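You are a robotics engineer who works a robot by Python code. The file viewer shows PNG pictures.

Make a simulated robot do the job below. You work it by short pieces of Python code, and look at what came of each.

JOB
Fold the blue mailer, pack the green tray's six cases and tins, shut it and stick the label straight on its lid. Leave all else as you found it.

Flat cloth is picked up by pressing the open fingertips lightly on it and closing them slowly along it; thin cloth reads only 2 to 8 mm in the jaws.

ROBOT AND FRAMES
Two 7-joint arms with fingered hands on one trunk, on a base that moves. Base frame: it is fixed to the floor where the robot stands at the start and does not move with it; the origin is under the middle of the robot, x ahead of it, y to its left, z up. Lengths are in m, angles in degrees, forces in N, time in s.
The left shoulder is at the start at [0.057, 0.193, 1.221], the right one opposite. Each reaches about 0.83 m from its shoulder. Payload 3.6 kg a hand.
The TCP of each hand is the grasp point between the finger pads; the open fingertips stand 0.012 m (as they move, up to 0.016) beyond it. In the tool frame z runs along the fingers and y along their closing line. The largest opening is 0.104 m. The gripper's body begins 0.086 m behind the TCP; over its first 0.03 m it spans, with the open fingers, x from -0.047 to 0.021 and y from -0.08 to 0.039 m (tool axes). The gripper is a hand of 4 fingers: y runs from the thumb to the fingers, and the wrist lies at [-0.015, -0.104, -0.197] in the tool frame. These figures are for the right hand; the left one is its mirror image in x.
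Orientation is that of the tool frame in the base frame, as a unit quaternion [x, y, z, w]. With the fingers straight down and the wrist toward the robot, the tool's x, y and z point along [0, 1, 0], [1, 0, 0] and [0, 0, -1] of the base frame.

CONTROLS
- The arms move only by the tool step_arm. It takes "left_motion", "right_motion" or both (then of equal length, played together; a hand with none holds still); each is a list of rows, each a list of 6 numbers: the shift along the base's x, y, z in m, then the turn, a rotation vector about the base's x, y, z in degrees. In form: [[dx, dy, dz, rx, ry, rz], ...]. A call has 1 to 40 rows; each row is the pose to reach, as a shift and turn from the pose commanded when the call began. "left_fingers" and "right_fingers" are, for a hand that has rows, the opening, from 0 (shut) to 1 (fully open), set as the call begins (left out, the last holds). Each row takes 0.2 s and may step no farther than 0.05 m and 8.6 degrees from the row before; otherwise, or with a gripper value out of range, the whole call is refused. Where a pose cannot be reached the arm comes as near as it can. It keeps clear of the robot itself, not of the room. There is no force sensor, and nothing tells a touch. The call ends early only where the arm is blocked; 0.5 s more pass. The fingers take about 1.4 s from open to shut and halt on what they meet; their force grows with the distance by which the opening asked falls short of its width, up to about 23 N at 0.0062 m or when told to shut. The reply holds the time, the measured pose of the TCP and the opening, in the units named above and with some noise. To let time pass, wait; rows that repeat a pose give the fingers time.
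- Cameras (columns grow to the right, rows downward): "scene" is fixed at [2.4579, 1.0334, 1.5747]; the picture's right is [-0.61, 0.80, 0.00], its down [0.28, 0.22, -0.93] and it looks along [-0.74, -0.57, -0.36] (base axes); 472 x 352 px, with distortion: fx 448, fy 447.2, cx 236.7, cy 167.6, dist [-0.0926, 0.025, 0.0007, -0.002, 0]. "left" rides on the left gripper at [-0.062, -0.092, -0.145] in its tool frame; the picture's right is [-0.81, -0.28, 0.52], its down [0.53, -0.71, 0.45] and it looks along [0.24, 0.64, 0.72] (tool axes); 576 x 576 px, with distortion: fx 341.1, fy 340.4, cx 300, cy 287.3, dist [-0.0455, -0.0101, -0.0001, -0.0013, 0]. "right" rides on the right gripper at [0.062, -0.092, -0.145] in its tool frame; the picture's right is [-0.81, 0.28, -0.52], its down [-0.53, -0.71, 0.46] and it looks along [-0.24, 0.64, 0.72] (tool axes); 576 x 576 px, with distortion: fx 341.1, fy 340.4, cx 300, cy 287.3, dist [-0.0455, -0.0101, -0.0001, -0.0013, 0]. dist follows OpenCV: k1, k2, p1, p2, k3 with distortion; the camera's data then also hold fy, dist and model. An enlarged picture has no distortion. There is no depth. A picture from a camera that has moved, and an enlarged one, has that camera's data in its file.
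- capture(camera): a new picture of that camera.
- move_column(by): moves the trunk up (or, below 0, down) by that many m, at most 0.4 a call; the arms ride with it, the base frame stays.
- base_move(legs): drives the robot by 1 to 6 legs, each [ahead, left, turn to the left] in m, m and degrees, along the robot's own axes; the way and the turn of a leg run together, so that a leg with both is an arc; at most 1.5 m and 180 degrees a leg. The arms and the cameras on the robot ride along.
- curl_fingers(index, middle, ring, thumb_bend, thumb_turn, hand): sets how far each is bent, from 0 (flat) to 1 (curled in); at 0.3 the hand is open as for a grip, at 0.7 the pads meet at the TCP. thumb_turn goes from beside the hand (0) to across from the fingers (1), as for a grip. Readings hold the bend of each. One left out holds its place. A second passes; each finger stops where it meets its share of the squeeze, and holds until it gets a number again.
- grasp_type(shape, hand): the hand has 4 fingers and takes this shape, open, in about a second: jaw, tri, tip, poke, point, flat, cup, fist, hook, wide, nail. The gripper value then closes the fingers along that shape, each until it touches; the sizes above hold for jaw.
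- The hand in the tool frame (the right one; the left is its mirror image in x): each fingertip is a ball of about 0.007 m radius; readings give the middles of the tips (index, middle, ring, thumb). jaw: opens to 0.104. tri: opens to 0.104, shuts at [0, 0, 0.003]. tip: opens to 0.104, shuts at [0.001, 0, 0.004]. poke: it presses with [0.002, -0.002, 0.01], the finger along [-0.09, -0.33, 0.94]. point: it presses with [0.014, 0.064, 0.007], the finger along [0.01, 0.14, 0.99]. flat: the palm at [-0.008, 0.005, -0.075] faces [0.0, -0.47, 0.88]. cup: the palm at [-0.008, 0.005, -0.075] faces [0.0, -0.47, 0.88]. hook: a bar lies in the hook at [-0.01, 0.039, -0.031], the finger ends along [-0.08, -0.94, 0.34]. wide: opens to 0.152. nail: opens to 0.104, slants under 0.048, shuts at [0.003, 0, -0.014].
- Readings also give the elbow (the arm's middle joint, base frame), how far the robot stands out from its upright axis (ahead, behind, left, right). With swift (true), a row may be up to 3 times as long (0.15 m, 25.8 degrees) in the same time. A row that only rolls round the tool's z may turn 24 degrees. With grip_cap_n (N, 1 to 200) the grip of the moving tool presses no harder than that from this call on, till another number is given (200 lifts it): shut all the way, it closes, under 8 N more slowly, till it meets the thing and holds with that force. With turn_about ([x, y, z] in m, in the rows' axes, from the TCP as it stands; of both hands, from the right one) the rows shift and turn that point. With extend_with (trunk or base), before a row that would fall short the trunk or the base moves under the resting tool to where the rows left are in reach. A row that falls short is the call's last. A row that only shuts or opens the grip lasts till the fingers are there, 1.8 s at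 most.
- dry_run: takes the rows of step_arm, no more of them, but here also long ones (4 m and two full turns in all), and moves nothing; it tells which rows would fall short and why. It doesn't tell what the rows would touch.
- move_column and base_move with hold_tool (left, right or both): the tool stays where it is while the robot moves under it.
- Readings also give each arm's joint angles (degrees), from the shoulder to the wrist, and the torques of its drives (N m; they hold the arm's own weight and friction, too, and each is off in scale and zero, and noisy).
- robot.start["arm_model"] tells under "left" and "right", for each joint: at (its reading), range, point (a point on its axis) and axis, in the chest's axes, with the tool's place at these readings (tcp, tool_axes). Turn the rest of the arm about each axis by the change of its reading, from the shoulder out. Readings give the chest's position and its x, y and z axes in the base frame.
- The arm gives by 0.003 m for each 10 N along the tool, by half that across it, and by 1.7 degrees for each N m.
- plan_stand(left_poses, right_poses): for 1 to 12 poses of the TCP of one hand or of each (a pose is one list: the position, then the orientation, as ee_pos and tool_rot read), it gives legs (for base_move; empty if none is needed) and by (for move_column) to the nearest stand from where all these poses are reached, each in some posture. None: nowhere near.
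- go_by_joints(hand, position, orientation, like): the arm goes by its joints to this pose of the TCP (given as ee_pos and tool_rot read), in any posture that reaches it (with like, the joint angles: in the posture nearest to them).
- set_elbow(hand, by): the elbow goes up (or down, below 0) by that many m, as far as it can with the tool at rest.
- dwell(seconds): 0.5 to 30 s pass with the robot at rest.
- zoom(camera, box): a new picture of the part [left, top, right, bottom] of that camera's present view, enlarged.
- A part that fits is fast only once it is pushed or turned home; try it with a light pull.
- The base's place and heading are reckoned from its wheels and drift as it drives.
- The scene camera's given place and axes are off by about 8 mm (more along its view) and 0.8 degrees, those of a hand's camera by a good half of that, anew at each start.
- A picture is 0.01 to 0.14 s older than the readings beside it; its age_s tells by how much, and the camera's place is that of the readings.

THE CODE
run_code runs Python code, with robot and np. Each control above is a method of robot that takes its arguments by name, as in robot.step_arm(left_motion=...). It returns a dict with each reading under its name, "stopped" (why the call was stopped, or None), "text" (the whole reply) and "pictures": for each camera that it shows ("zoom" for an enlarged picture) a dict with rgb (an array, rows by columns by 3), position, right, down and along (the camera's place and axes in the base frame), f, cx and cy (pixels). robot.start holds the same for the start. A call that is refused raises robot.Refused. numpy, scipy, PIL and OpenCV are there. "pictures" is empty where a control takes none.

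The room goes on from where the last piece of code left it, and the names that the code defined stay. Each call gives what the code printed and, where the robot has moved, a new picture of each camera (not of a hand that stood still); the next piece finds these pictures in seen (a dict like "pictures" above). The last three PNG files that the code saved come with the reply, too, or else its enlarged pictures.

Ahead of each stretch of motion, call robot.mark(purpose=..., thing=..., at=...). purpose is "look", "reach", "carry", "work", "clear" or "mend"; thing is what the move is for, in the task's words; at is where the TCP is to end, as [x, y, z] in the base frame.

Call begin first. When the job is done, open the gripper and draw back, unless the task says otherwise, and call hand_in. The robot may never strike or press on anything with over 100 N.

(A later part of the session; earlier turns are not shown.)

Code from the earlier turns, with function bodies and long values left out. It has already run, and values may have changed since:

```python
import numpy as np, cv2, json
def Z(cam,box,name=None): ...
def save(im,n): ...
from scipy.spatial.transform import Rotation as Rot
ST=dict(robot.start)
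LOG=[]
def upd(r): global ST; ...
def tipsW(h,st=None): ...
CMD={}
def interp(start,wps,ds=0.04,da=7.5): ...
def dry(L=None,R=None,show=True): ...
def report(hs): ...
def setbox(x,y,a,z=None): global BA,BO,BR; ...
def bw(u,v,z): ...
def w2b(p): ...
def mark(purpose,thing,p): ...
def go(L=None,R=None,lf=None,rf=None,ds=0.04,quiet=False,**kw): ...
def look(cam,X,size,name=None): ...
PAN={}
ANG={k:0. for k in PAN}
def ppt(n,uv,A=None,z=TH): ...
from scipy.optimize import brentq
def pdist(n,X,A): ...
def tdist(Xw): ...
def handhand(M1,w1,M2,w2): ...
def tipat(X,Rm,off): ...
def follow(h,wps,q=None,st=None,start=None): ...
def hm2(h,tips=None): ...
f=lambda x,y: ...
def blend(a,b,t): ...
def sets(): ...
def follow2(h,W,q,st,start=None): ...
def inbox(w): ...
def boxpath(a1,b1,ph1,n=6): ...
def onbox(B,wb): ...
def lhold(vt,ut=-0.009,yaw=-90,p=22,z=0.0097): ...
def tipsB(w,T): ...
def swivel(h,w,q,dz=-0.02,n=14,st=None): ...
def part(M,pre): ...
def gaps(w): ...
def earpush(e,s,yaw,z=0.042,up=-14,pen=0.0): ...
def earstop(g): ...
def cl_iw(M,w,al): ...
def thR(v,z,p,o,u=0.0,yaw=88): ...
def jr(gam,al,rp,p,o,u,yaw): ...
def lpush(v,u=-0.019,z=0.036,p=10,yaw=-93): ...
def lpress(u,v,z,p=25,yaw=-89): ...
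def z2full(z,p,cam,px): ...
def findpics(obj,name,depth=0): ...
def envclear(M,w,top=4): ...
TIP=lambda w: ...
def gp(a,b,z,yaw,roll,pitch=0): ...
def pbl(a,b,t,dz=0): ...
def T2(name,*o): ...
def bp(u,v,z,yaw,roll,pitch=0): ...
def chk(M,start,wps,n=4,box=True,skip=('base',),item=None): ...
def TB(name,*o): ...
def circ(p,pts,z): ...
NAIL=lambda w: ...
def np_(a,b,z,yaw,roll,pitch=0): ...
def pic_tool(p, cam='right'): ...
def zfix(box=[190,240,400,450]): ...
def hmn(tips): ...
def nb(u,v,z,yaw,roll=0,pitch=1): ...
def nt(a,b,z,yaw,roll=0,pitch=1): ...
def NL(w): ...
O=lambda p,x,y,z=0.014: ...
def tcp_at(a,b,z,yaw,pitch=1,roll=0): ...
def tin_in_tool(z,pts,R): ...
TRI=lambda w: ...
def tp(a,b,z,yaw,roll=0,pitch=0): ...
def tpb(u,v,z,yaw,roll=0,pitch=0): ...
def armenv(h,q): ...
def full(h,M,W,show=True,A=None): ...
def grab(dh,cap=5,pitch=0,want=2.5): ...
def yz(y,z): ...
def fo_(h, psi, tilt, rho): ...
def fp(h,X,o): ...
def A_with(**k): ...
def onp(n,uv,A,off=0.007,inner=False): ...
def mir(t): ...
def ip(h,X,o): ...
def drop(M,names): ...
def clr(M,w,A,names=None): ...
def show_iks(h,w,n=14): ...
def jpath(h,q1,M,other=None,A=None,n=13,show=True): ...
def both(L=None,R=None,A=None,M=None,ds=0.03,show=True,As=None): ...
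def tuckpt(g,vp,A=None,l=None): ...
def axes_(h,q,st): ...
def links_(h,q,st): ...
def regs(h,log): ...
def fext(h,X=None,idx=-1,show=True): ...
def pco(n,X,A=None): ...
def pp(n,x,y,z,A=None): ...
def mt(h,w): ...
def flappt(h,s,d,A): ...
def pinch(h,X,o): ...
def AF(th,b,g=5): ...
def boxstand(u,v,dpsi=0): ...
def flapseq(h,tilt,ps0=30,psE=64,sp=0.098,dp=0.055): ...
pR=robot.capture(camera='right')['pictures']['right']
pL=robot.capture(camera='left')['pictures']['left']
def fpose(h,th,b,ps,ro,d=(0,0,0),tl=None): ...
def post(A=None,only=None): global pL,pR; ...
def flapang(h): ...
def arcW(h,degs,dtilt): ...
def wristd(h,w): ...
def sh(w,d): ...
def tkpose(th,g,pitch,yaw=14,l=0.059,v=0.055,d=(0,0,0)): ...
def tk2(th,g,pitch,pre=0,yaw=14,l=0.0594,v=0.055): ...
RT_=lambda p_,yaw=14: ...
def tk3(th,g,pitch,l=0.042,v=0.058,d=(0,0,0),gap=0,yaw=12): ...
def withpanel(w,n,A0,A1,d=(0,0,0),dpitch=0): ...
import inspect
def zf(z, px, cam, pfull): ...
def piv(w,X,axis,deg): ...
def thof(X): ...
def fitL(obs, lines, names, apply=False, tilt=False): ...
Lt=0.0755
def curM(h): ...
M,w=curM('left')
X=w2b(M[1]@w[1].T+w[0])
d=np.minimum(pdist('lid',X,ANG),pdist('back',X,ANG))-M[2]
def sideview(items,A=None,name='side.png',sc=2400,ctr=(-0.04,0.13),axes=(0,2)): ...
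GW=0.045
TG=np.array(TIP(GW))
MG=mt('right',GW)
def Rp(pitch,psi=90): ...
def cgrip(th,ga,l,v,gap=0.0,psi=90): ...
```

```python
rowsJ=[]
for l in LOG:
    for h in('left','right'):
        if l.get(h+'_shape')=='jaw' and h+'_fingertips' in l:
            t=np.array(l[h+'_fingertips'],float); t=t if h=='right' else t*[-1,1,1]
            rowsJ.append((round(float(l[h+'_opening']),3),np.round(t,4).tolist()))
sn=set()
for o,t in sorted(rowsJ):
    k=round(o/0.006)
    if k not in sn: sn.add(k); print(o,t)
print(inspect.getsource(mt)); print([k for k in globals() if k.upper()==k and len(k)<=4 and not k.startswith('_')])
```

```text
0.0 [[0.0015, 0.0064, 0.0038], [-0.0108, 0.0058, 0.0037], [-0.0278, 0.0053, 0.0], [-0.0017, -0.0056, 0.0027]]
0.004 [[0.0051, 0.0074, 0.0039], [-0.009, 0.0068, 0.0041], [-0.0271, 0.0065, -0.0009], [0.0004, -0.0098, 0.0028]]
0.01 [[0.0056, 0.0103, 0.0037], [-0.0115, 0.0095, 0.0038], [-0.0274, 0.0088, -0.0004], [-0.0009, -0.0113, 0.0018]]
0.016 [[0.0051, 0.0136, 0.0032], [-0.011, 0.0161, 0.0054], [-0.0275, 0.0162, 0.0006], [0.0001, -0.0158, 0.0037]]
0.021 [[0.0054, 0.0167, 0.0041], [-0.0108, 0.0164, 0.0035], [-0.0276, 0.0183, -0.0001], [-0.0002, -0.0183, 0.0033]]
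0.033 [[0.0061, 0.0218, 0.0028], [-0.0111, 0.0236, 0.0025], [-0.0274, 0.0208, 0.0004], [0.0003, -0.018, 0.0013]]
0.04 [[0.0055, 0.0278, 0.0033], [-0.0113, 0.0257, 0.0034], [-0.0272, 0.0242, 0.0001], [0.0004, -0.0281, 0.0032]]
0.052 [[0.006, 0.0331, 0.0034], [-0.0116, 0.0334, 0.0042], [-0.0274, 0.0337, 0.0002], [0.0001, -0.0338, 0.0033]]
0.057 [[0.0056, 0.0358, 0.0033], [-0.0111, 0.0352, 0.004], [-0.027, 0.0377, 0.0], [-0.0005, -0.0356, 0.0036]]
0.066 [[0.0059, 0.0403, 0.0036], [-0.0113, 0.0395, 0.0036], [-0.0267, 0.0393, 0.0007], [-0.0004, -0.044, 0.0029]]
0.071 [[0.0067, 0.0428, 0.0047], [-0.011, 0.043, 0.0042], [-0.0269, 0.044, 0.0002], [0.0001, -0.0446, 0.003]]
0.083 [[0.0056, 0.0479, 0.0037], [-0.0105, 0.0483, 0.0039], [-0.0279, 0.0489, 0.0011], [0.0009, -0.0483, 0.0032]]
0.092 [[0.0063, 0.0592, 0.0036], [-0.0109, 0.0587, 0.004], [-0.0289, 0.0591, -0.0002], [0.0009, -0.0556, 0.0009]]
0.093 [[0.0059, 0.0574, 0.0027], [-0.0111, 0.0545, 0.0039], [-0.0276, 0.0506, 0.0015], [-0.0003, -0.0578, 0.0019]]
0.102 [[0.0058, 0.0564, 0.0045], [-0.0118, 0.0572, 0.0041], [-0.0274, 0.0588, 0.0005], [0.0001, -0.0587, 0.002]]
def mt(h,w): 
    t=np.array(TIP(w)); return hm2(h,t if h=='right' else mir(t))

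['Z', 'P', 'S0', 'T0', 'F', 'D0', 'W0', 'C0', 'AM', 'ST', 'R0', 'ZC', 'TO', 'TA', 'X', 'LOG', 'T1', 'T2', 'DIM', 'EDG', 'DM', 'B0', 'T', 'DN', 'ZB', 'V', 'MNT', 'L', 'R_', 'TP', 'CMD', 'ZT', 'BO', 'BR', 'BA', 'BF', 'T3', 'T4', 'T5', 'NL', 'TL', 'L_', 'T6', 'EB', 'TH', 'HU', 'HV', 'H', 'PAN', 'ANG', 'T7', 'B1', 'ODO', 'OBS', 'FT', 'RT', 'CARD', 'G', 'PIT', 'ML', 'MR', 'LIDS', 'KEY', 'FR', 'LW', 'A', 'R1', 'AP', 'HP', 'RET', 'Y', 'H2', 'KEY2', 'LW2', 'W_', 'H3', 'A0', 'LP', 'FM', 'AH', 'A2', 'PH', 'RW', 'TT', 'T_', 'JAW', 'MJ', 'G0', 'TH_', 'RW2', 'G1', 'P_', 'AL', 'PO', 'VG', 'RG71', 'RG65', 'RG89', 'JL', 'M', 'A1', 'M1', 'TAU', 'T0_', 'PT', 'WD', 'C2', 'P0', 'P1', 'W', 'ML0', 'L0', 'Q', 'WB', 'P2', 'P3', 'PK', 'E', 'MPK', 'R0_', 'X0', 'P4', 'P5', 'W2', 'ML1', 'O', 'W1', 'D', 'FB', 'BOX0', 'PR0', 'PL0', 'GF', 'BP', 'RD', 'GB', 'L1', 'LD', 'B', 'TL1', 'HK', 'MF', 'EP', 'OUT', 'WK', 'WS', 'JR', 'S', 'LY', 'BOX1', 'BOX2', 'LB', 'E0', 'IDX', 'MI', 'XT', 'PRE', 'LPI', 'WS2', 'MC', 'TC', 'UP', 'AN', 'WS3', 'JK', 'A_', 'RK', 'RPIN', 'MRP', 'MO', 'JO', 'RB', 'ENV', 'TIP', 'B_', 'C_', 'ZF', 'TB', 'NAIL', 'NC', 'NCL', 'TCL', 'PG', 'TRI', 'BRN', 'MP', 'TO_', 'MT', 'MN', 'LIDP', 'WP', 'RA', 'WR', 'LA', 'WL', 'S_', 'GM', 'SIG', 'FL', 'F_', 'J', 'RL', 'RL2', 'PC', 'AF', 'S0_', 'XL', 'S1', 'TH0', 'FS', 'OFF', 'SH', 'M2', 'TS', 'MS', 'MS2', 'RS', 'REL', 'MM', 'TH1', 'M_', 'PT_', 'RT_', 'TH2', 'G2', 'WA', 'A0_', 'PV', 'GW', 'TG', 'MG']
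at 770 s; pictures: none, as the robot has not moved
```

```python
JW=lambda w:np.array([[0.006,0.007+w/2,0.0035],[-0.011,0.007+w/2,0.004],[-0.027,0.008+w/2,0.0003],[0,-0.008-w/2,0.003]])
GW=0.045; TG=JW(GW); MG=hm2('right',TG); MGO=hm2('right',JW(0.104))
def cgrip(th,ga,l,v,gap=0.0,psi=90):
    A=AF(th,88,ga); Xt=pp('tuck',0.3065+l,v,-0.007,A)
    def g(p):
        R_=BR.T@Rp(p,psi); P0=Xt-R_@TG[3]
        return max(pco('lid',P0+R_@TG[i],A)[2] for i in range(3))+0.007+gap
    p=brentq(g,15,110); R_=Rp(p,psi); w=(bw(*Xt)-R_@TG[3],R_)
    return w,p,A,[round(float(pco('lid',w2b(w[0]+R_@TG[i]),A)[0]-0.157),4) for i in range(3)]
CG=[]
for th,ga,gap in((51,57,0.008),(51,70,0.006),(52,82,0.003),(54,93,0.001),(57,101,0),(62,101,0),(68,96,0)):
    w,p,A,ss=cgrip(th,ga,0.045,0.05,gap); CG.append((w,A))
    print(th,ga,'pitch',round(p,1),np.round(w2b(w[0]),3),ss,'edge',np.round(pp('tuck',0.382,0,0,A)[[0,2]],4),clr(drop(MG,['indexT','middleT','ringT','thumbT']),w,A),clr(MG,w,A,['front']))
c=CMD['right']
WO=[(sh(c,(-0.025,0.002,0.003))[0],Rp(28,79)),(sh(c,(-0.056,0.002,0.010))[0],Rp(36,81)),(bw(-0.128,0.08,0.165),Rp(50,85)),(bw(-0.11,0.062,0.205),Rp(60,88)),(bw(-0.065,0.05,0.212),Rp(66,90))]
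for (q,e,an),w in zip(follow('right',WO+[x[0] for x in CG]),WO+[x[0] for x in CG]): print(np.round(q).astype(int),round(float(e),1),round(float(an),1),int((tdist(MG[1]@w[1].T+w[0])-MG[2]).min()*1000))
Mc=hm2('right')
cur=c
for p in interp(c,WO,0.012): print(np.round(w2b(p[0]),3),clr(Mc,p,AF(51,88,57)),clr(Mc,p,AF(51,88,57),['front','stL']))
print(clr(MGO,WO[-1],AF(51,88,57)))
sideview([(MG,CG[0][0],(200,0,0)),(MG,CG[4][0],(0,140,0)),(MG,CG[6][0],(140,0,140))],[CG[0][1],CG[4][1],CG[6][1]],ctr=(-0.06,0.16))
```

```text
51 57 pitch 72.3 [-0.048  0.05   0.183] [0.1478, 0.1474, 0.1499] edge [-0.1034  0.1544] (9.0, 'tuck', 'thumb6') (80.5, 'front', 'thumbT')
51 70 pitch 64.2 [-0.048  0.05   0.176] [0.1469, 0.1465, 0.1494] edge [-0.0967  0.1387] (9.5, 'tuck', 'thumb6') (70.7, 'front', 'thumbT')
52 82 pitch 60.9 [-0.046  0.05   0.167] [0.1404, 0.1399, 0.1429] edge [-0.0882  0.1229] (10.4, 'tuck', 'thumb6') (60.0, 'front', 'thumbT')
54 93 pitch 58.9 [-0.043  0.05   0.155] [0.1318, 0.1314, 0.1344] edge [-0.0783  0.1076] (10.3, 'lid', 'index7') (48.9, 'front', 'thumbT')
57 101 pitch 57.2 [-0.041  0.05   0.144] [0.1242, 0.1237, 0.1267] edge [-0.07    0.0942] (9.4, 'lid', 'index7') (38.5, 'front', 'thumbT')
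62 101 pitch 52.2 [-0.046  0.05   0.133] [0.1242, 0.1237, 0.1267] edge [-0.0705  0.0807] (9.4, 'lid', 'index7') (24.0, 'front', 'thumb6')
68 96 pitch 46.6 [-0.054  0.05   0.12 ] [0.1278, 0.1274, 0.1303] edge [-0.0759  0.0661] (8.5, 'front', 'thumb6') (8.5, 'front', 'thumb6')
[ 75  31 -90 124 -58 -80  89] 0.0 0.0 67
[ 74  29 -88 132 -49 -88  79] 0.0 0.0 77
[  78   22  -73  142  -25 -105   62] 1.3 0.1 136
[  74    9  -49  141  -15 -113   41] 0.0 0.0 180
[  78    7  -40  131   -6 -112   38] 0.0 0.0 189
[  77    7  -38  124   -2 -110   37] 0.0 0.0 163
[  73   10  -42  128   -9 -103   40] 0.0 0.0 153
[ 70  12 -44 129 -13 -98  42] 0.0 0.0 142
[ 68  14 -46 128 -15 -94  44] 0.0 0.0 130
[ 66  15 -47 128 -18 -91  46] 0.0 0.0 118
[ 62  18 -50 128 -25 -85  50] 0.0 0.0 104
[ 58  20 -54 128 -34 -79  55] 0.0 0.0 90
[-0.075  0.094  0.104] (-7.6, 'tuck', 'middle3') (4.0, 'front', 'indexT')
[-0.084  0.094  0.105] (-8.0, 'tuck', 'ring3') (6.9, 'front', 'indexT')
[-0.092  0.095  0.106] (-7.1, 'tuck', 'middle4') (13.0, 'front', 'indexT')
[-0.102  0.095  0.108] (-0.4, 'tuck', 'middle4') (23.1, 'front', 'indexT')
[-0.113  0.095  0.111] (7.9, 'tuck', 'middle4') (33.7, 'front', 'indexT')
[-0.123  0.095  0.113] (16.6, 'tuck', 'middle4') (43.8, 'front', 'thumbT')
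[-0.124  0.092  0.123] (19.6, 'tuck', 'middle4') (51.1, 'front', 'indexT')
[-0.125  0.089  0.134] (14.5, 'tuck', 'thumbT') (58.9, 'front', 'indexT')
[-0.126  0.086  0.144] (11.8, 'tuck', 'thumbT') (67.4, 'front', 'indexT')
[-0.127  0.083  0.155] (13.5, 'tuck', 'thumbT') (76.6, 'front', 'indexT')
[-0.128  0.08   0.165] (19.6, 'tuck', 'thumbT') (86.1, 'front', 'indexT')
[-0.124  0.075  0.175] (24.3, 'tuck', 'thumbT') (92.7, 'front', 'indexT')
[-0.119  0.071  0.185] (29.8, 'tuck', 'indexT') (100.1, 'front', 'indexT')
[-0.114  0.067  0.195] (35.5, 'tuck', 'indexT') (108.1, 'front', 'indexT')
[-0.11   0.062  0.205] (43.2, 'tuck', 'indexT') (116.7, 'front', 'indexT')
[-0.099  0.059  0.207] (41.6, 'tuck', 'indexT') (115.9, 'front', 'indexT')
[-0.087  0.056  0.208] (40.1, 'tuck', 'indexT') (116.2, 'front', 'indexT')
[-0.076  0.053  0.21 ] (38.6, 'tuck', 'indexT') (117.3, 'front', 'indexT')
[-0.065  0.05   0.212] (37.1, 'tuck', 'indexT') (119.4, 'front', 'indexT')
(26.8, 'tuck', 'thumbT')
at 770 s; pictures: side.png
```

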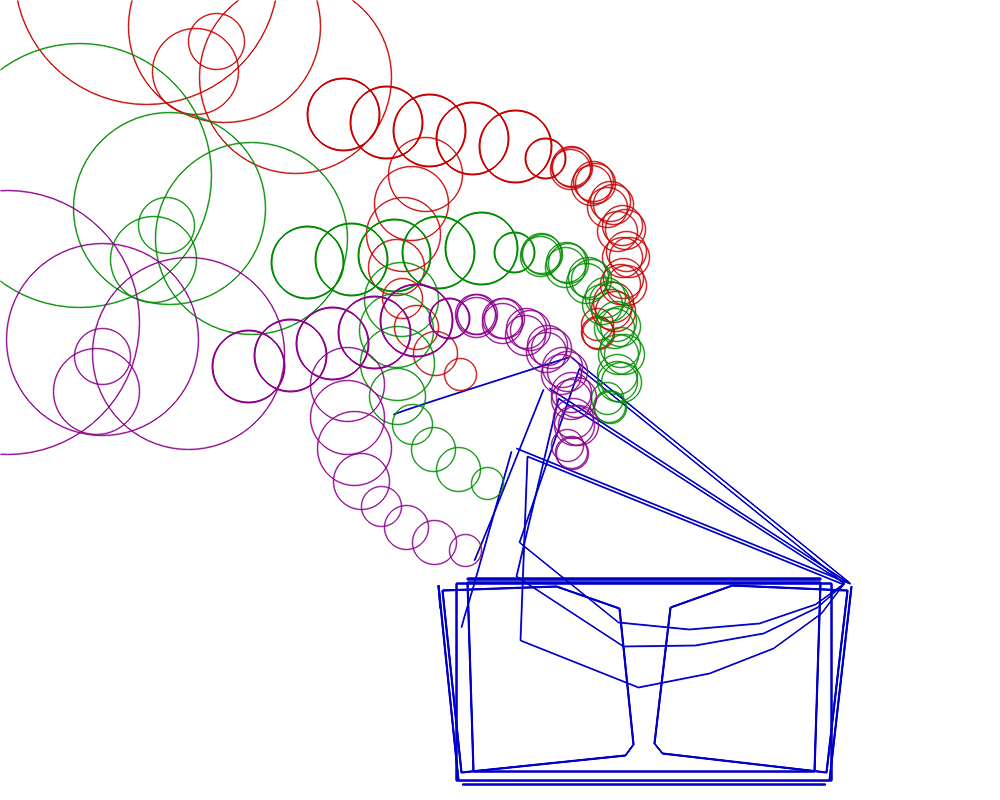

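```python
GW=0.055; TG=JW(GW); MG=hm2('right',TG)
c=CMD['right']
WO=[(sh(c,(-0.025,0.002,0.003))[0],Rp(27,79)),(sh(c,(-0.054,0.002,0.010))[0],Rp(30,81)),(bw(-0.127,0.08,0.165),Rp(38,85)),(bw(-0.108,0.062,0.203),Rp(50,88)),(bw(-0.06,0.05,0.21),Rp(62,90))]
for (q,e,an),w in zip(follow('right',WO),WO): print(np.round(q).astype(int),round(float(e),1),round(float(an),1))
print([clr(Mc,p,AF(51,88,57))[0] for p in interp(c,WO,0.012)], clr(MGO,WO[-1],AF(51,88,57)))
wl=sh(CMD['left'],(-0.003,-0.015,0))
if dry(L=[wl],R=WO).startswith('every'):
    mark('mend','tuck of the mailer',WO[-1][0])
    r=upd(robot.curl_fingers(hand='left',thumb_bend=0.35,thumb_turn=0.08)); report(['left'])
    r=go(R=[(*WO[0],0.013),(*WO[1],0.015)]+WO[2:],L=[wl],ds=0.025,grip_cap_n=200)
    if not r.get('stopped'):
        r=upd(robot.grasp_type(shape='jaw',hand='right')); report(['left','right'])
post(AF(51,88,57)); pS=look('scene',bw(0,0,0.08),110,'sc.png')
```

```text
[ 75  31 -90 123 -59 -80  90] 0.0 0.0
[ 73  29 -90 129 -58 -86  83] 0.0 0.0
[ 77  26 -82 140 -42 -98  68] 0.0 0.0
[  78   19  -62  142  -21 -107   54] 1.8 0.1
[  83   16  -49  132   -2 -109   50] 0.0 0.0
[-7.6, -7.9, -6.5, 1.0, 9.9, 19.1, 19.9, 13.9, 11.5, 13.8, 20.2, 23.7, 25.8, 31.1, 38.5, 37.4, 36.2, 35.1, 34.0, 32.8] (19.0, 'tuck', 'thumbT')
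every row is in reach
left t 771.0 box [0.0424 0.1014 0.0709] err mm [ 0.2 -1.6 -1. ] deg [ 0.1  0.  -0.1] open 0.1373 bend [0.3, 0.3, 0.3, 0.31, 0.09]
   q [129.5, 35.4, -126.6, 85.1, 22.3, 5.3, 143.5] tau [14.84, -0.1, 6.43, -1.6, -0.02, 0.25, 0.0]
   tips [[-0.0054, 0.0585, 0.0029], [0.0119, 0.0591, 0.0038], [0.028, 0.0605, -0.0006], [-0.1046, -0.0336, -0.0667]]
left t 773.7 box [0.0388 0.0852 0.0718] err mm [-0.4 -2.7 -0.1] deg [ 0.1  0.  -0.1] open 0.1371 bend [0.31, 0.3, 0.3, 0.29, 0.1]
   q [129.1, 34.3, -125.6, 85.9, 22.7, 3.1, 143.5] tau [14.59, -0.32, 6.75, -1.57, -0.04, 0.26, -0.03]
   tips [[-0.0054, 0.0585, 0.0029], [0.0119, 0.0591, 0.0038], [0.028, 0.0605, -0.0006], [-0.1063, -0.0328, -0.0683]]
right t 773.7 box [-0.0612  0.0481  0.2117] err mm [-1.2 -1.9  1.7] deg [-0.2  0.1 -0. ] open 0.0 bend [0.75, 1.0, 1.0, 0.72, 1.0]
   q [86.5, 18.4, -51.6, 131.7, 1.3, -109.3, 54.1] tau [14.13, -0.86, 4.67, 2.23, -0.92, 0.57, -0.02]
   tips [[0.0049, -0.0118, -0.0029], [-0.0089, -0.0013, -0.0564], [-0.0248, -0.0042, -0.0666], [-0.0063, 0.007, -0.0021]]
left t 774.6 box [0.039  0.0855 0.0718] err mm [-0.2 -2.5 -0.1] deg [ 0.1  0.  -0.1] open 0.1377 bend [0.31, 0.3, 0.3, 0.29, 0.1]
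   q [129.1, 34.3, -125.6, 85.9, 22.7, 3.2, 143.5] tau [14.66, 0.28, 6.67, -1.85, -0.04, 0.16, -0.06]
   tips [[-0.0061, 0.0592, 0.0019], [0.0119, 0.0591, 0.0038], [0.028, 0.0605, -0.0006], [-0.1063, -0.0328, -0.0683]]
right t 774.6 box [-0.0611  0.0486  0.2113] err mm [-1.1 -1.4  1.3] deg [-0.2 -0.2 -0. ] open 0.0938 bend [0.32, 0.36, 0.38, 0.34, 0.99]
   q [86.4, 18.4, -51.8, 131.7, 0.9, -109.1, 54.1] tau [14.21, -0.35, 4.95, 2.46, -0.92, 0.62, 0.01]
   tips [[0.0049, 0.0551, 0.0036], [-0.0112, 0.0508, 0.0056], [-0.0268, 0.0493, 0.0018], [-0.0015, -0.0536, 0.0031]]
at 778 s; pictures: scene, right, left, ovR.png, ovL.png, sc.png
```

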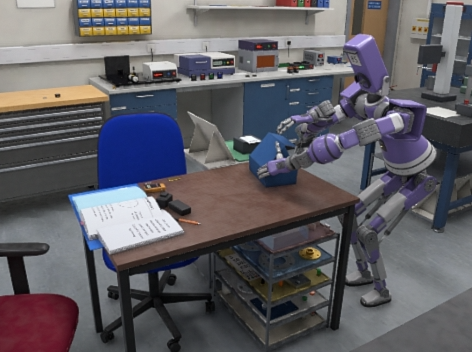

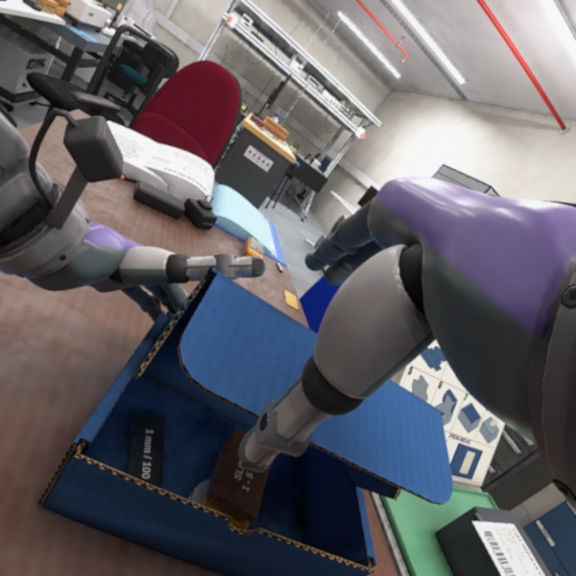

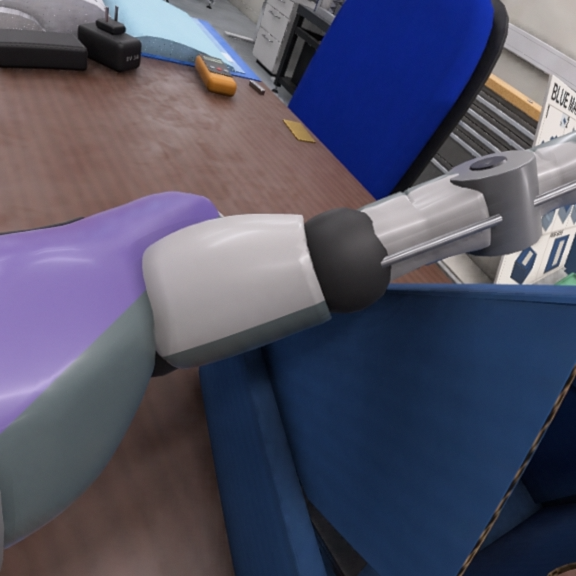

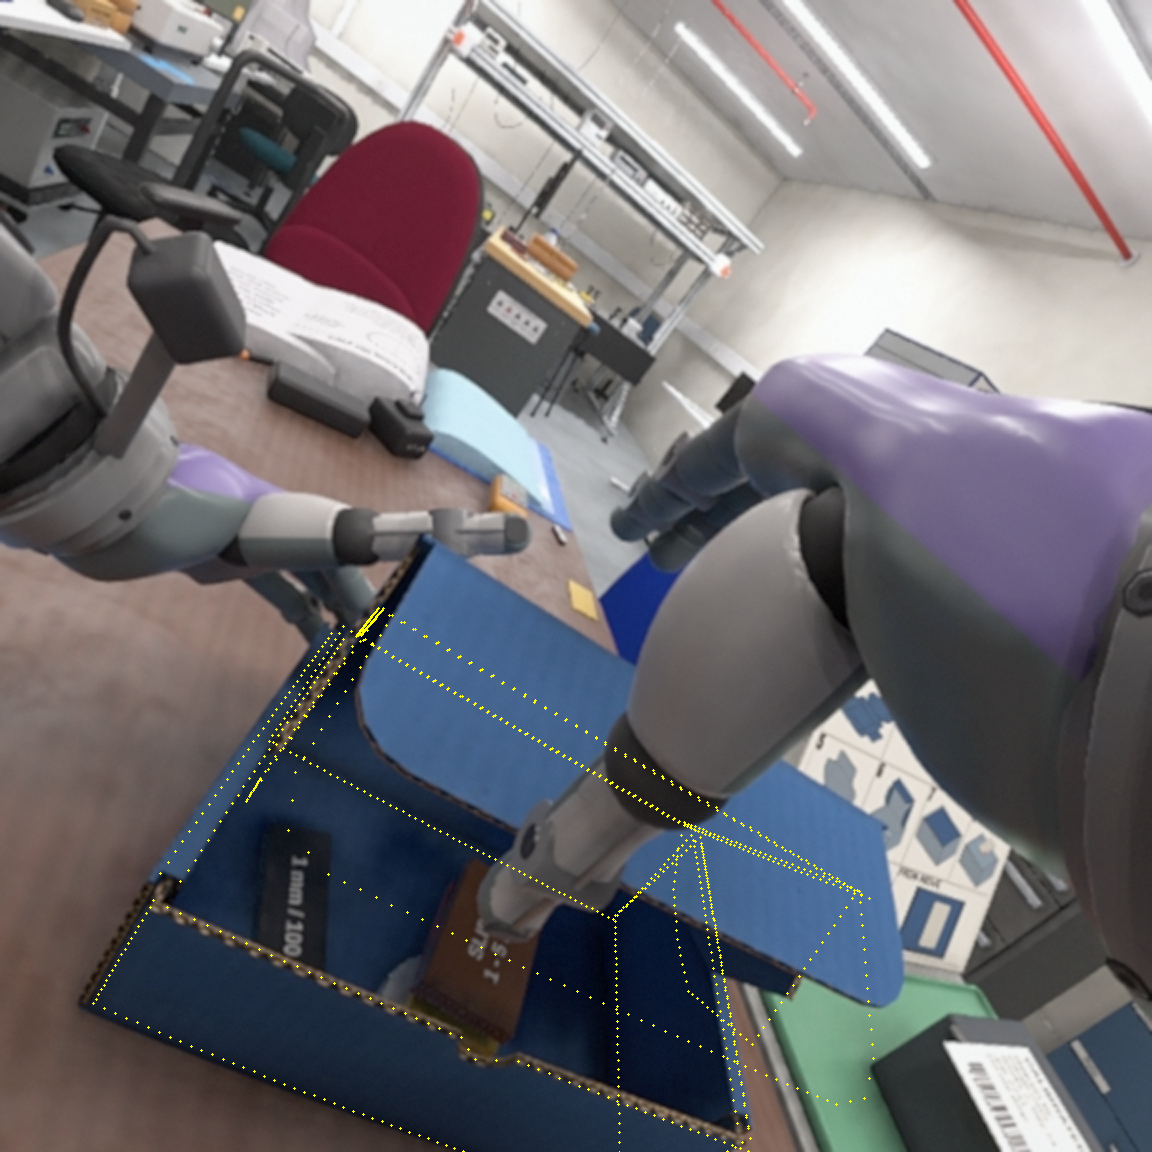

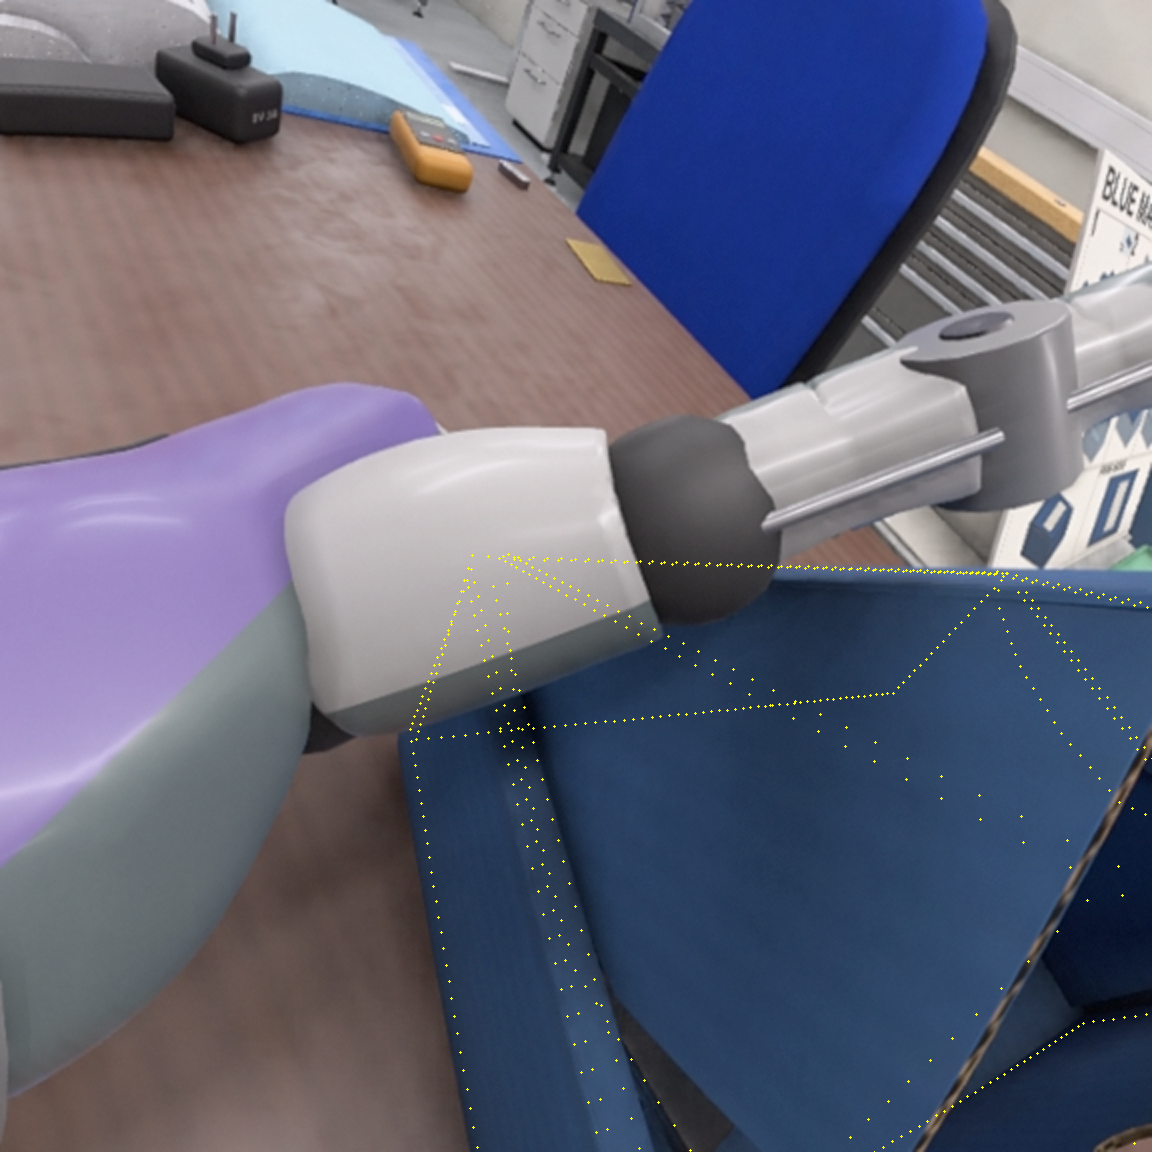

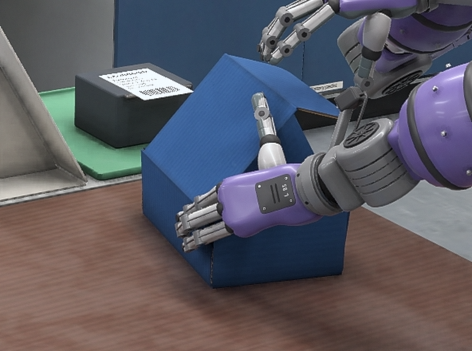

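```python
ANG.update(AF(42,88,60))
obs=[(pR,'right','lid',(0.3065,0.1075,0.0),f(424,537)),
     (pR,'right','front',(-0.1577,0.1153,0.0),f(151,906)),
     (pR,'right','front',(-0.0757,0.1153,0.0),f(88,1008)),
     (pR,'right','front',(-0.1577,-0.1153,0.0),f(748,1143)),
     (pR,'right','tuck',(0.3065+Lt,0.084,0.0),f(390,760)),
     (pR,'right','tuck',(0.3065+Lt,-0.084,0.0),f(868,1003)),
     (pR,'right','tuck',(0.3065,-0.1027,0.0),f(882,828)),
     (pR,'right','dfR',(0.275,-0.1794,0.0015),f(792,998)),
     (pL,'left','back',(0.157,0.1153,0.0),f(400,735)),
    ]
lines=[(pL,'left','dfL',(0.275,0.1794,0.0015),(0.301,0.1075,0.0015),f(925,1145)),(pL,'left','dfL',(0.275,0.1794,0.0015),(0.301,0.1075,0.0015),f(1148,740))]
x=fitL(obs[:8],lines,['lid','tuck'],apply=True)
post()
for h in('left','right'): print(h,np.round(w2b(np.array(tipsW(h))),3).tolist())
```

```text
{'lid': 48.1, 'tuck': 65.6} pose [1.8 1.  0.9] res mm [0.6, 1.1, 1.3, 2.3, 2.1, 1.1, 2.7, 1.6] [5.7, 4.6]
table [0.2112 0.2301 0.    ] -13.3 theta 41.5
left [[0.097, 0.075, 0.07], [0.096, 0.084, 0.055], [0.098, 0.097, 0.044], [0.016, 0.078, 0.2]]
right [[-0.012, 0.053, 0.234], [-0.015, 0.037, 0.23], [-0.018, 0.021, 0.233], [-0.108, 0.048, 0.183]]
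at 780 s; pictures: ovR.png, ovL.png
```

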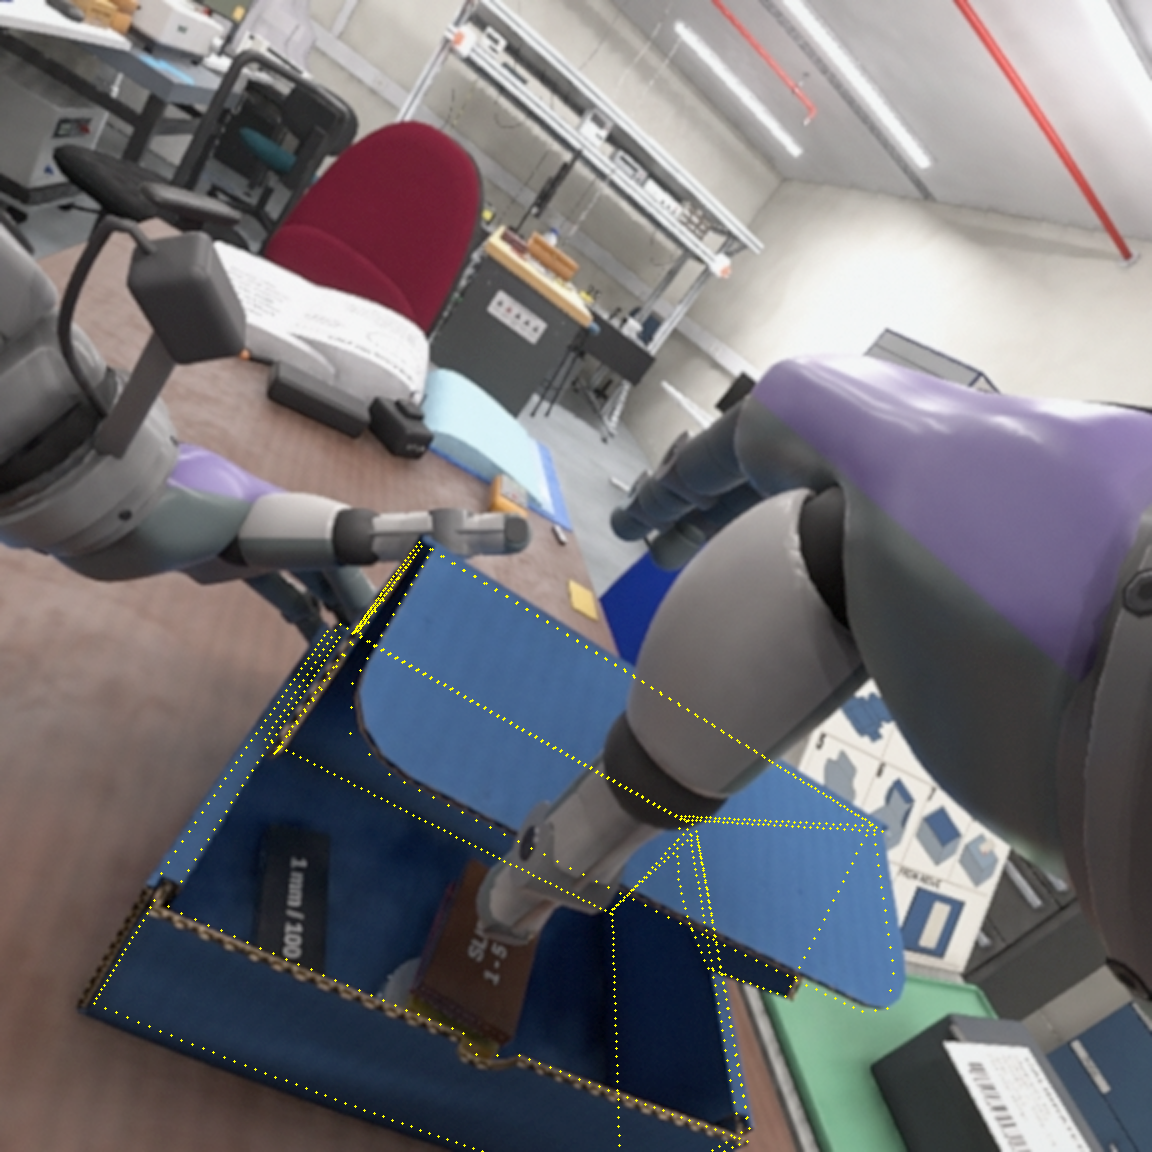

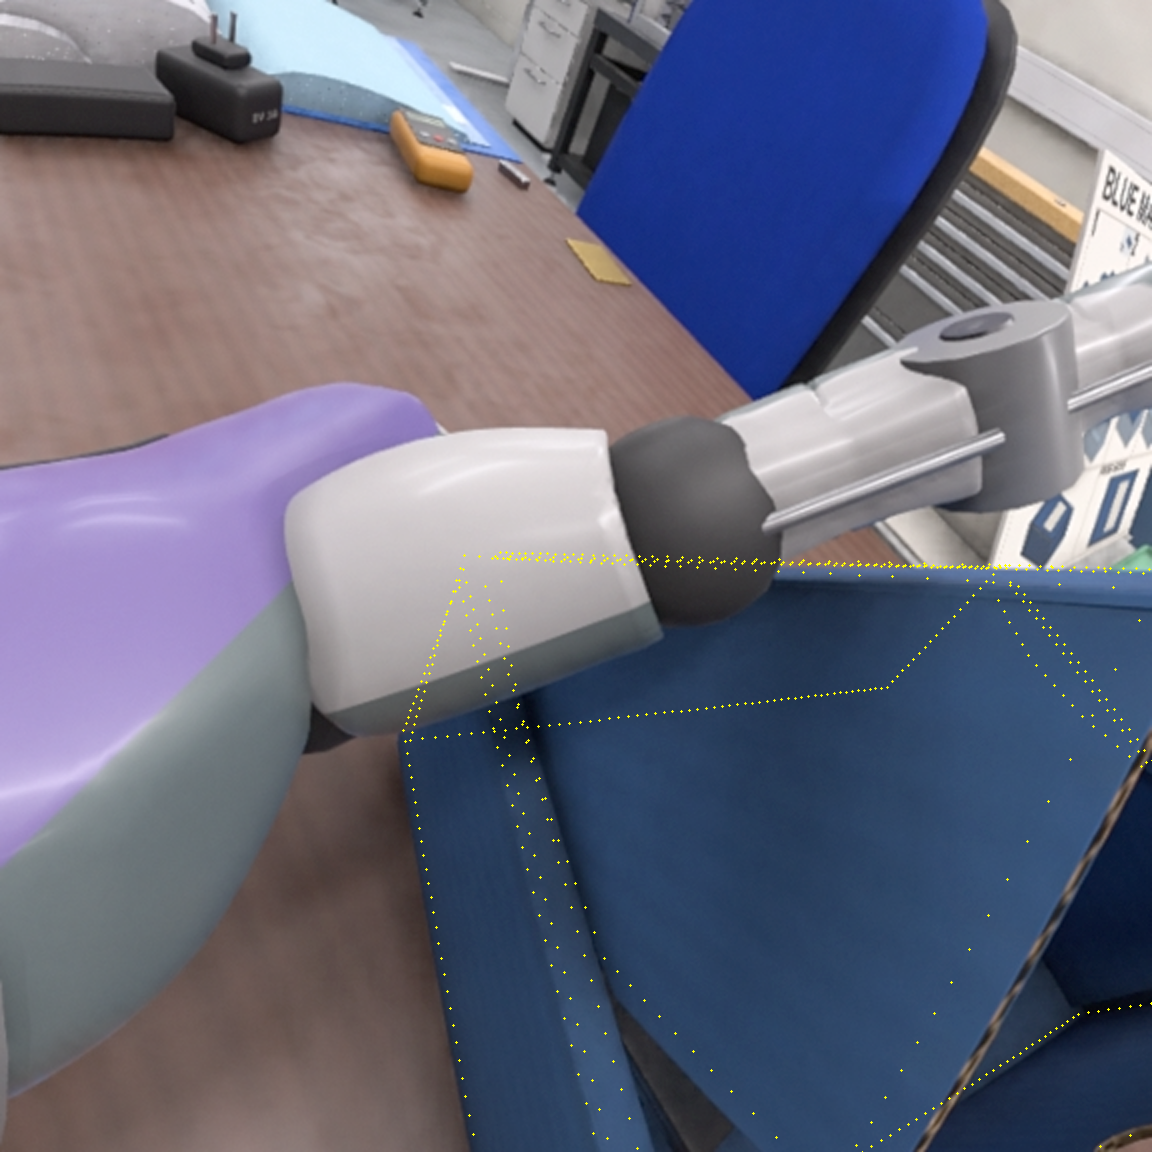

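```python
def cgrip(th,ga,l,v,gap=0.0,psi=90,pmax=72):
    A=AF(th,88,ga); Xt=pp('tuck',0.3065+l,v,-0.007,A)
    def g(p):
        R_=BR.T@Rp(p,psi); P0=Xt-R_@TG[3]
        return max(pco('lid',P0+R_@TG[i],A)[2] for i in range(3))+0.007+gap
    p=min(pmax,brentq(g,15,110)); R_=Rp(p,psi); w=(bw(*Xt)-R_@TG[3],R_)
    return w,p,A,[np.round(pco('lid',w2b(w[0]+R_@TG[i]),A)[[0,2]]-[0.157,-0.007],4).tolist() for i in range(3)]
CG=[]; MLc=hm2('left')
for th,ga,gap in((41.5,60,0.012),(41.5,66,0.010),(44,76,0.007),(48,87,0.004),(53,97,0.001),(57,102,0),(62,102,0),(68,97,0)):
    w,p,A,ss=cgrip(th,ga,0.042,0.038,gap); CG.append((w,A))
    print(th,ga,'pitch',round(p,1),np.round(w2b(w[0]),3),ss[0],'edge',np.round(pp('tuck',0.382,0,0,A)[[0,2]],4),clr(drop(MG,['indexT','middleT','ringT','thumbT']),w,A),clr(MG,w,A,['front'])[0],handhand(MLc,CMD['left'],MG,w))
for (q,e,an) in follow('right',[x[0] for x in CG]): print(np.round(q).astype(int),round(float(e),1),round(float(an),1))
# thumb's way in while the jaw narrows
for k in np.linspace(0,1,6):
    w=blend(CMD['right'],CG[0][0],k) if False else interp(CMD['right'],[CG[0][0]],0.001)[max(0,int(k*len(interp(CMD['right'],[CG[0][0]],0.001)))-1)]
    print(round(k,1),[clr(hm2('right',JW(o)),w,ANG) for o in(0.104,0.08,0.055)])
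dry(R=[x[0] for x in CG])
```

```text
41.5 60 pitch 72 [-0.024  0.038  0.208] [0.1495, -0.0234] edge [-0.0883  0.1807] (8.7, 'tuck', 'thumb6') 107.0 (26, 'thumbT', 'indexT')
41.5 66 pitch 72 [-0.024  0.038  0.204] [0.146, -0.0206] edge [-0.0865  0.173 ] (9.4, 'tuck', 'thumb6') 102.7 (25, 'thumbT', 'indexT')
44 76 pitch 72 [-0.027  0.038  0.19 ] [0.1368, -0.0155] edge [-0.085   0.1534] (10.5, 'tuck', 'thumb6') 88.8 (22, 'thumbT', 'index7')
48 87 pitch 72 [-0.029  0.038  0.172] [0.1248, -0.0104] edge [-0.0805  0.13  ] (11.0, 'tuck', 'thumb6') 71.3 (21, 'thumbT', 'index6')
53 97 pitch 72 [-0.03   0.038  0.154] [0.1123, -0.0058] edge [-0.0734  0.1076] (10.5, 'tuck', 'thumb6') 53.3 (21, 'thumbT', 'index4')
57 102 pitch 72 [-0.031  0.038  0.141] [0.1046, -0.0027] edge [-0.0688  0.0937] (9.8, 'tuck', 'thumb6') 41.4 (22, 'thumbT', 'index4')
62 102 pitch 70.0 [-0.034  0.038  0.129] [0.1019, -0.0003] edge [-0.0692  0.0803] (9.5, 'tuck', 'thumb6') 28.1 (26, 'thumbT', 'index3')
68 97 pitch 64.2 [-0.042  0.038  0.118] [0.1055, -0.0003] edge [-0.0746  0.0657] (9.9, 'lid', 'index7') 12.5 (36, 'thumbT', 'index3')
[  90   17  -44  120   14 -107   49] 0.0 0.0
[  89   17  -44  120   13 -106   49] 0.0 0.0
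[  87   18  -45  121   12 -105   50] 0.0 0.0
[  85   19  -47  121   10 -103   51] 0.0 0.0
[  82   20  -48  121    9 -101   51] 0.0 0.0
[  81   21  -49  121    8 -100   52] 0.0 0.0
[ 79  22 -50 123   4 -97  53] 0.0 0.0
[ 75  24 -54 126  -4 -93  57] 0.0 0.0
0.0 [(18.0, 'tuck', 'thumbT'), (11.0, 'tuck', 'thumbT'), (10.6, 'tuck', 'thumbT')]
0.2 [(13.7, 'tuck', 'thumbT'), (8.2, 'tuck', 'thumbT'), (9.5, 'tuck', 'thumbT')]
0.4 [(8.5, 'tuck', 'thumbT'), (6.6, 'tuck', 'thumbT'), (8.1, 'tuck', 'thumbT')]
0.6 [(5.0, 'tuck', 'thumbT'), (5.7, 'tuck', 'thumbT'), (6.8, 'tuck', 'thumbT')]
0.8 [(4.2, 'tuck', 'thumbT'), (4.8, 'tuck', 'thumbT'), (5.4, 'tuck', 'thumbT')]
1.0 [(3.7, 'tuck', 'thumbT'), (3.9, 'tuck', 'thumbT'), (4.1, 'tuck', 'thumbT')]
every row is in reach
at 783 s; pictures: scene
```

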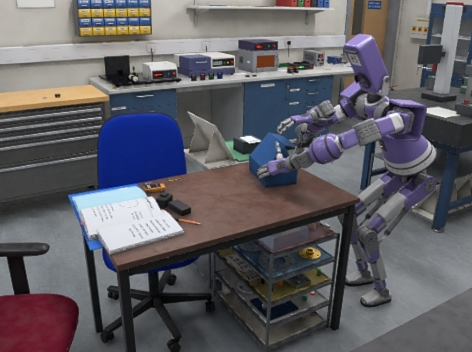

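```python
GW=0.048; TG=JW(GW); MG=hm2('right',TG); CG=[]
for th,ga,gap in((41.5,60,0.012),(41.5,66,0.010),(44,76,0.007),(48,87,0.004),(53,97,0.001),(57,102,0)):
    w,p,A,ss=cgrip(th,ga,0.042,0.038,gap); CG.append((w,A)); print(round(p,1),ss[0])
mark('work','lid and tuck of the mailer',CG[-1][0][0])
r=go(R=[(*CG[0][0],0.009)]+[(*x[0],0.007) for x in CG[1:]],rf=GW/0.104,grip_cap_n=200)
report(['left']); fext('right',np.array(ST['right_ee_pos'])); fext('left')
post(CG[-1][1]); pS=look('scene',bw(0,0,0.08),110,'sc.png')
```

```text
Traceback (most recent call last):
  File "code484", line 3, in <module>
    w,p,A,ss=cgrip(th,ga,0.042,0.038,gap); CG.append((w,A)); print(round(p,1),ss[0])
             ~~~~~^^^^^^^^^^^^^^^^^^^^^^^
  File "code483", line 6, in cgrip
    p=min(pmax,brentq(g,15,110)); R_=Rp(p,psi); w=(bw(*Xt)-R_@TG[3],R_)
               ~~~~~~^^^^^^^^^^
ValueError: f(a) and f(b) must have different signs
at 783 s; pictures: none, as the robot has not moved
```

```python
def cgrip(th,ga,l,v,gap=0.0,psi=90,pmax=72):
    A=AF(th,88,ga); Xt=pp('tuck',0.3065+l,v,-0.007,A)
    def g(p):
        R_=BR.T@Rp(p,psi); P0=Xt-R_@TG[3]
        return max(pco('lid',P0+R_@TG[i],A)[2] for i in range(3))+0.007+gap
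    p=pmax if g(pmax)<0 else (brentq(g,30,pmax) if g(30)<0 else np.nan); R_=Rp(p,psi); w=(bw(*Xt)-R_@TG[3],R_)
    return w,p,A,[np.round(pco('lid',w2b(w[0]+R_@TG[i]),A)[[0,2]]-[0.157,-0.007],4).tolist() for i in range(3)]
CG=[]; ok=True
for th,ga,gap in((41.5,60,0.009),(41.5,66,0.007),(44,76,0.005),(48,87,0.003),(53,97,0.001),(57,102,0)):
    w,p,A,ss=cgrip(th,ga,0.042,0.038,gap); CG.append((w,A)); print(round(p,1),ss[0],np.round(w2b(w[0]),3)); ok&=55<p<=72
if ok and dry(R=[x[0] for x in CG]).startswith('every'):
    mark('work','lid and tuck of the mailer',CG[-1][0][0])
    r=go(R=[(*CG[0][0],0.009)]+[(*x[0],0.007) for x in CG[1:]],rf=GW/0.104,grip_cap_n=200)
    report(['left']); fext('right',np.array(ST['right_ee_pos'])); fext('left')
    post(CG[-1][1]); pS=look('scene',bw(0,0,0.08),110,'sc.png')
```

```text
72 [0.1523, -0.017] [-0.027  0.038  0.207]
72 [0.1488, -0.0142] [-0.027  0.038  0.202]
72 [0.1398, -0.0092] [-0.03   0.038  0.189]
72 [0.1283, -0.0043] [-0.032  0.038  0.171]
70.1 [0.118, -0.0013] [-0.034  0.038  0.154]
67.5 [0.113, -0.0003] [-0.035  0.038  0.143]
every row is in reach
right t 788.5 box [-0.0363  0.0388  0.1422] err mm [-1.3  0.8 -0.3] deg [-0.   0.2  0. ] open 0.0471 bend [0.52, 0.52, 0.51, 0.54, 1.0]
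   q [80.1, 22.3, -51.5, 124.1, 3.5, -97.6, 54.6] tau [12.86, 0.54, 4.7, 2.7, -0.71, 0.71, 0.04]
   tips [[0.0059, 0.0305, 0.0043], [-0.0107, 0.0311, 0.0041], [-0.0264, 0.0325, 0.0], [0.0007, -0.0312, 0.004]]
left t 788.5 box [0.0383 0.0839 0.072 ] err mm [-0.4 -2.5  0.1] deg [ 0.1 -0.  -0.1] open 0.1376 bend [0.3, 0.3, 0.3, 0.3, 0.1]
   q [129.0, 34.3, -125.6, 85.8, 22.7, 3.2, 143.4] tau [15.11, -0.32, 6.38, -1.2, -0.06, 0.21, -0.04]
   tips [[-0.0065, 0.0573, 0.0029], [0.0119, 0.0591, 0.0038], [0.028, 0.0605, -0.0006], [-0.1042, -0.0328, -0.0675]]
right F (box axes) [ 2.2  0.8 -2.3] +- [0.6 0.3 0.4] misfit [ 0.9 -2.4 -0.1 -0.9 -0.3 -1.   0.4]
left F (box axes) [ 2.2 -2.9 -0.8] +- [0.6 0.6 0.4] misfit [-2.9  1.4  2.4 -2.3  0.1  0.9 -0.7]
at 788 s; pictures: scene, right, ovR.png, ovL.png, sc.png
```

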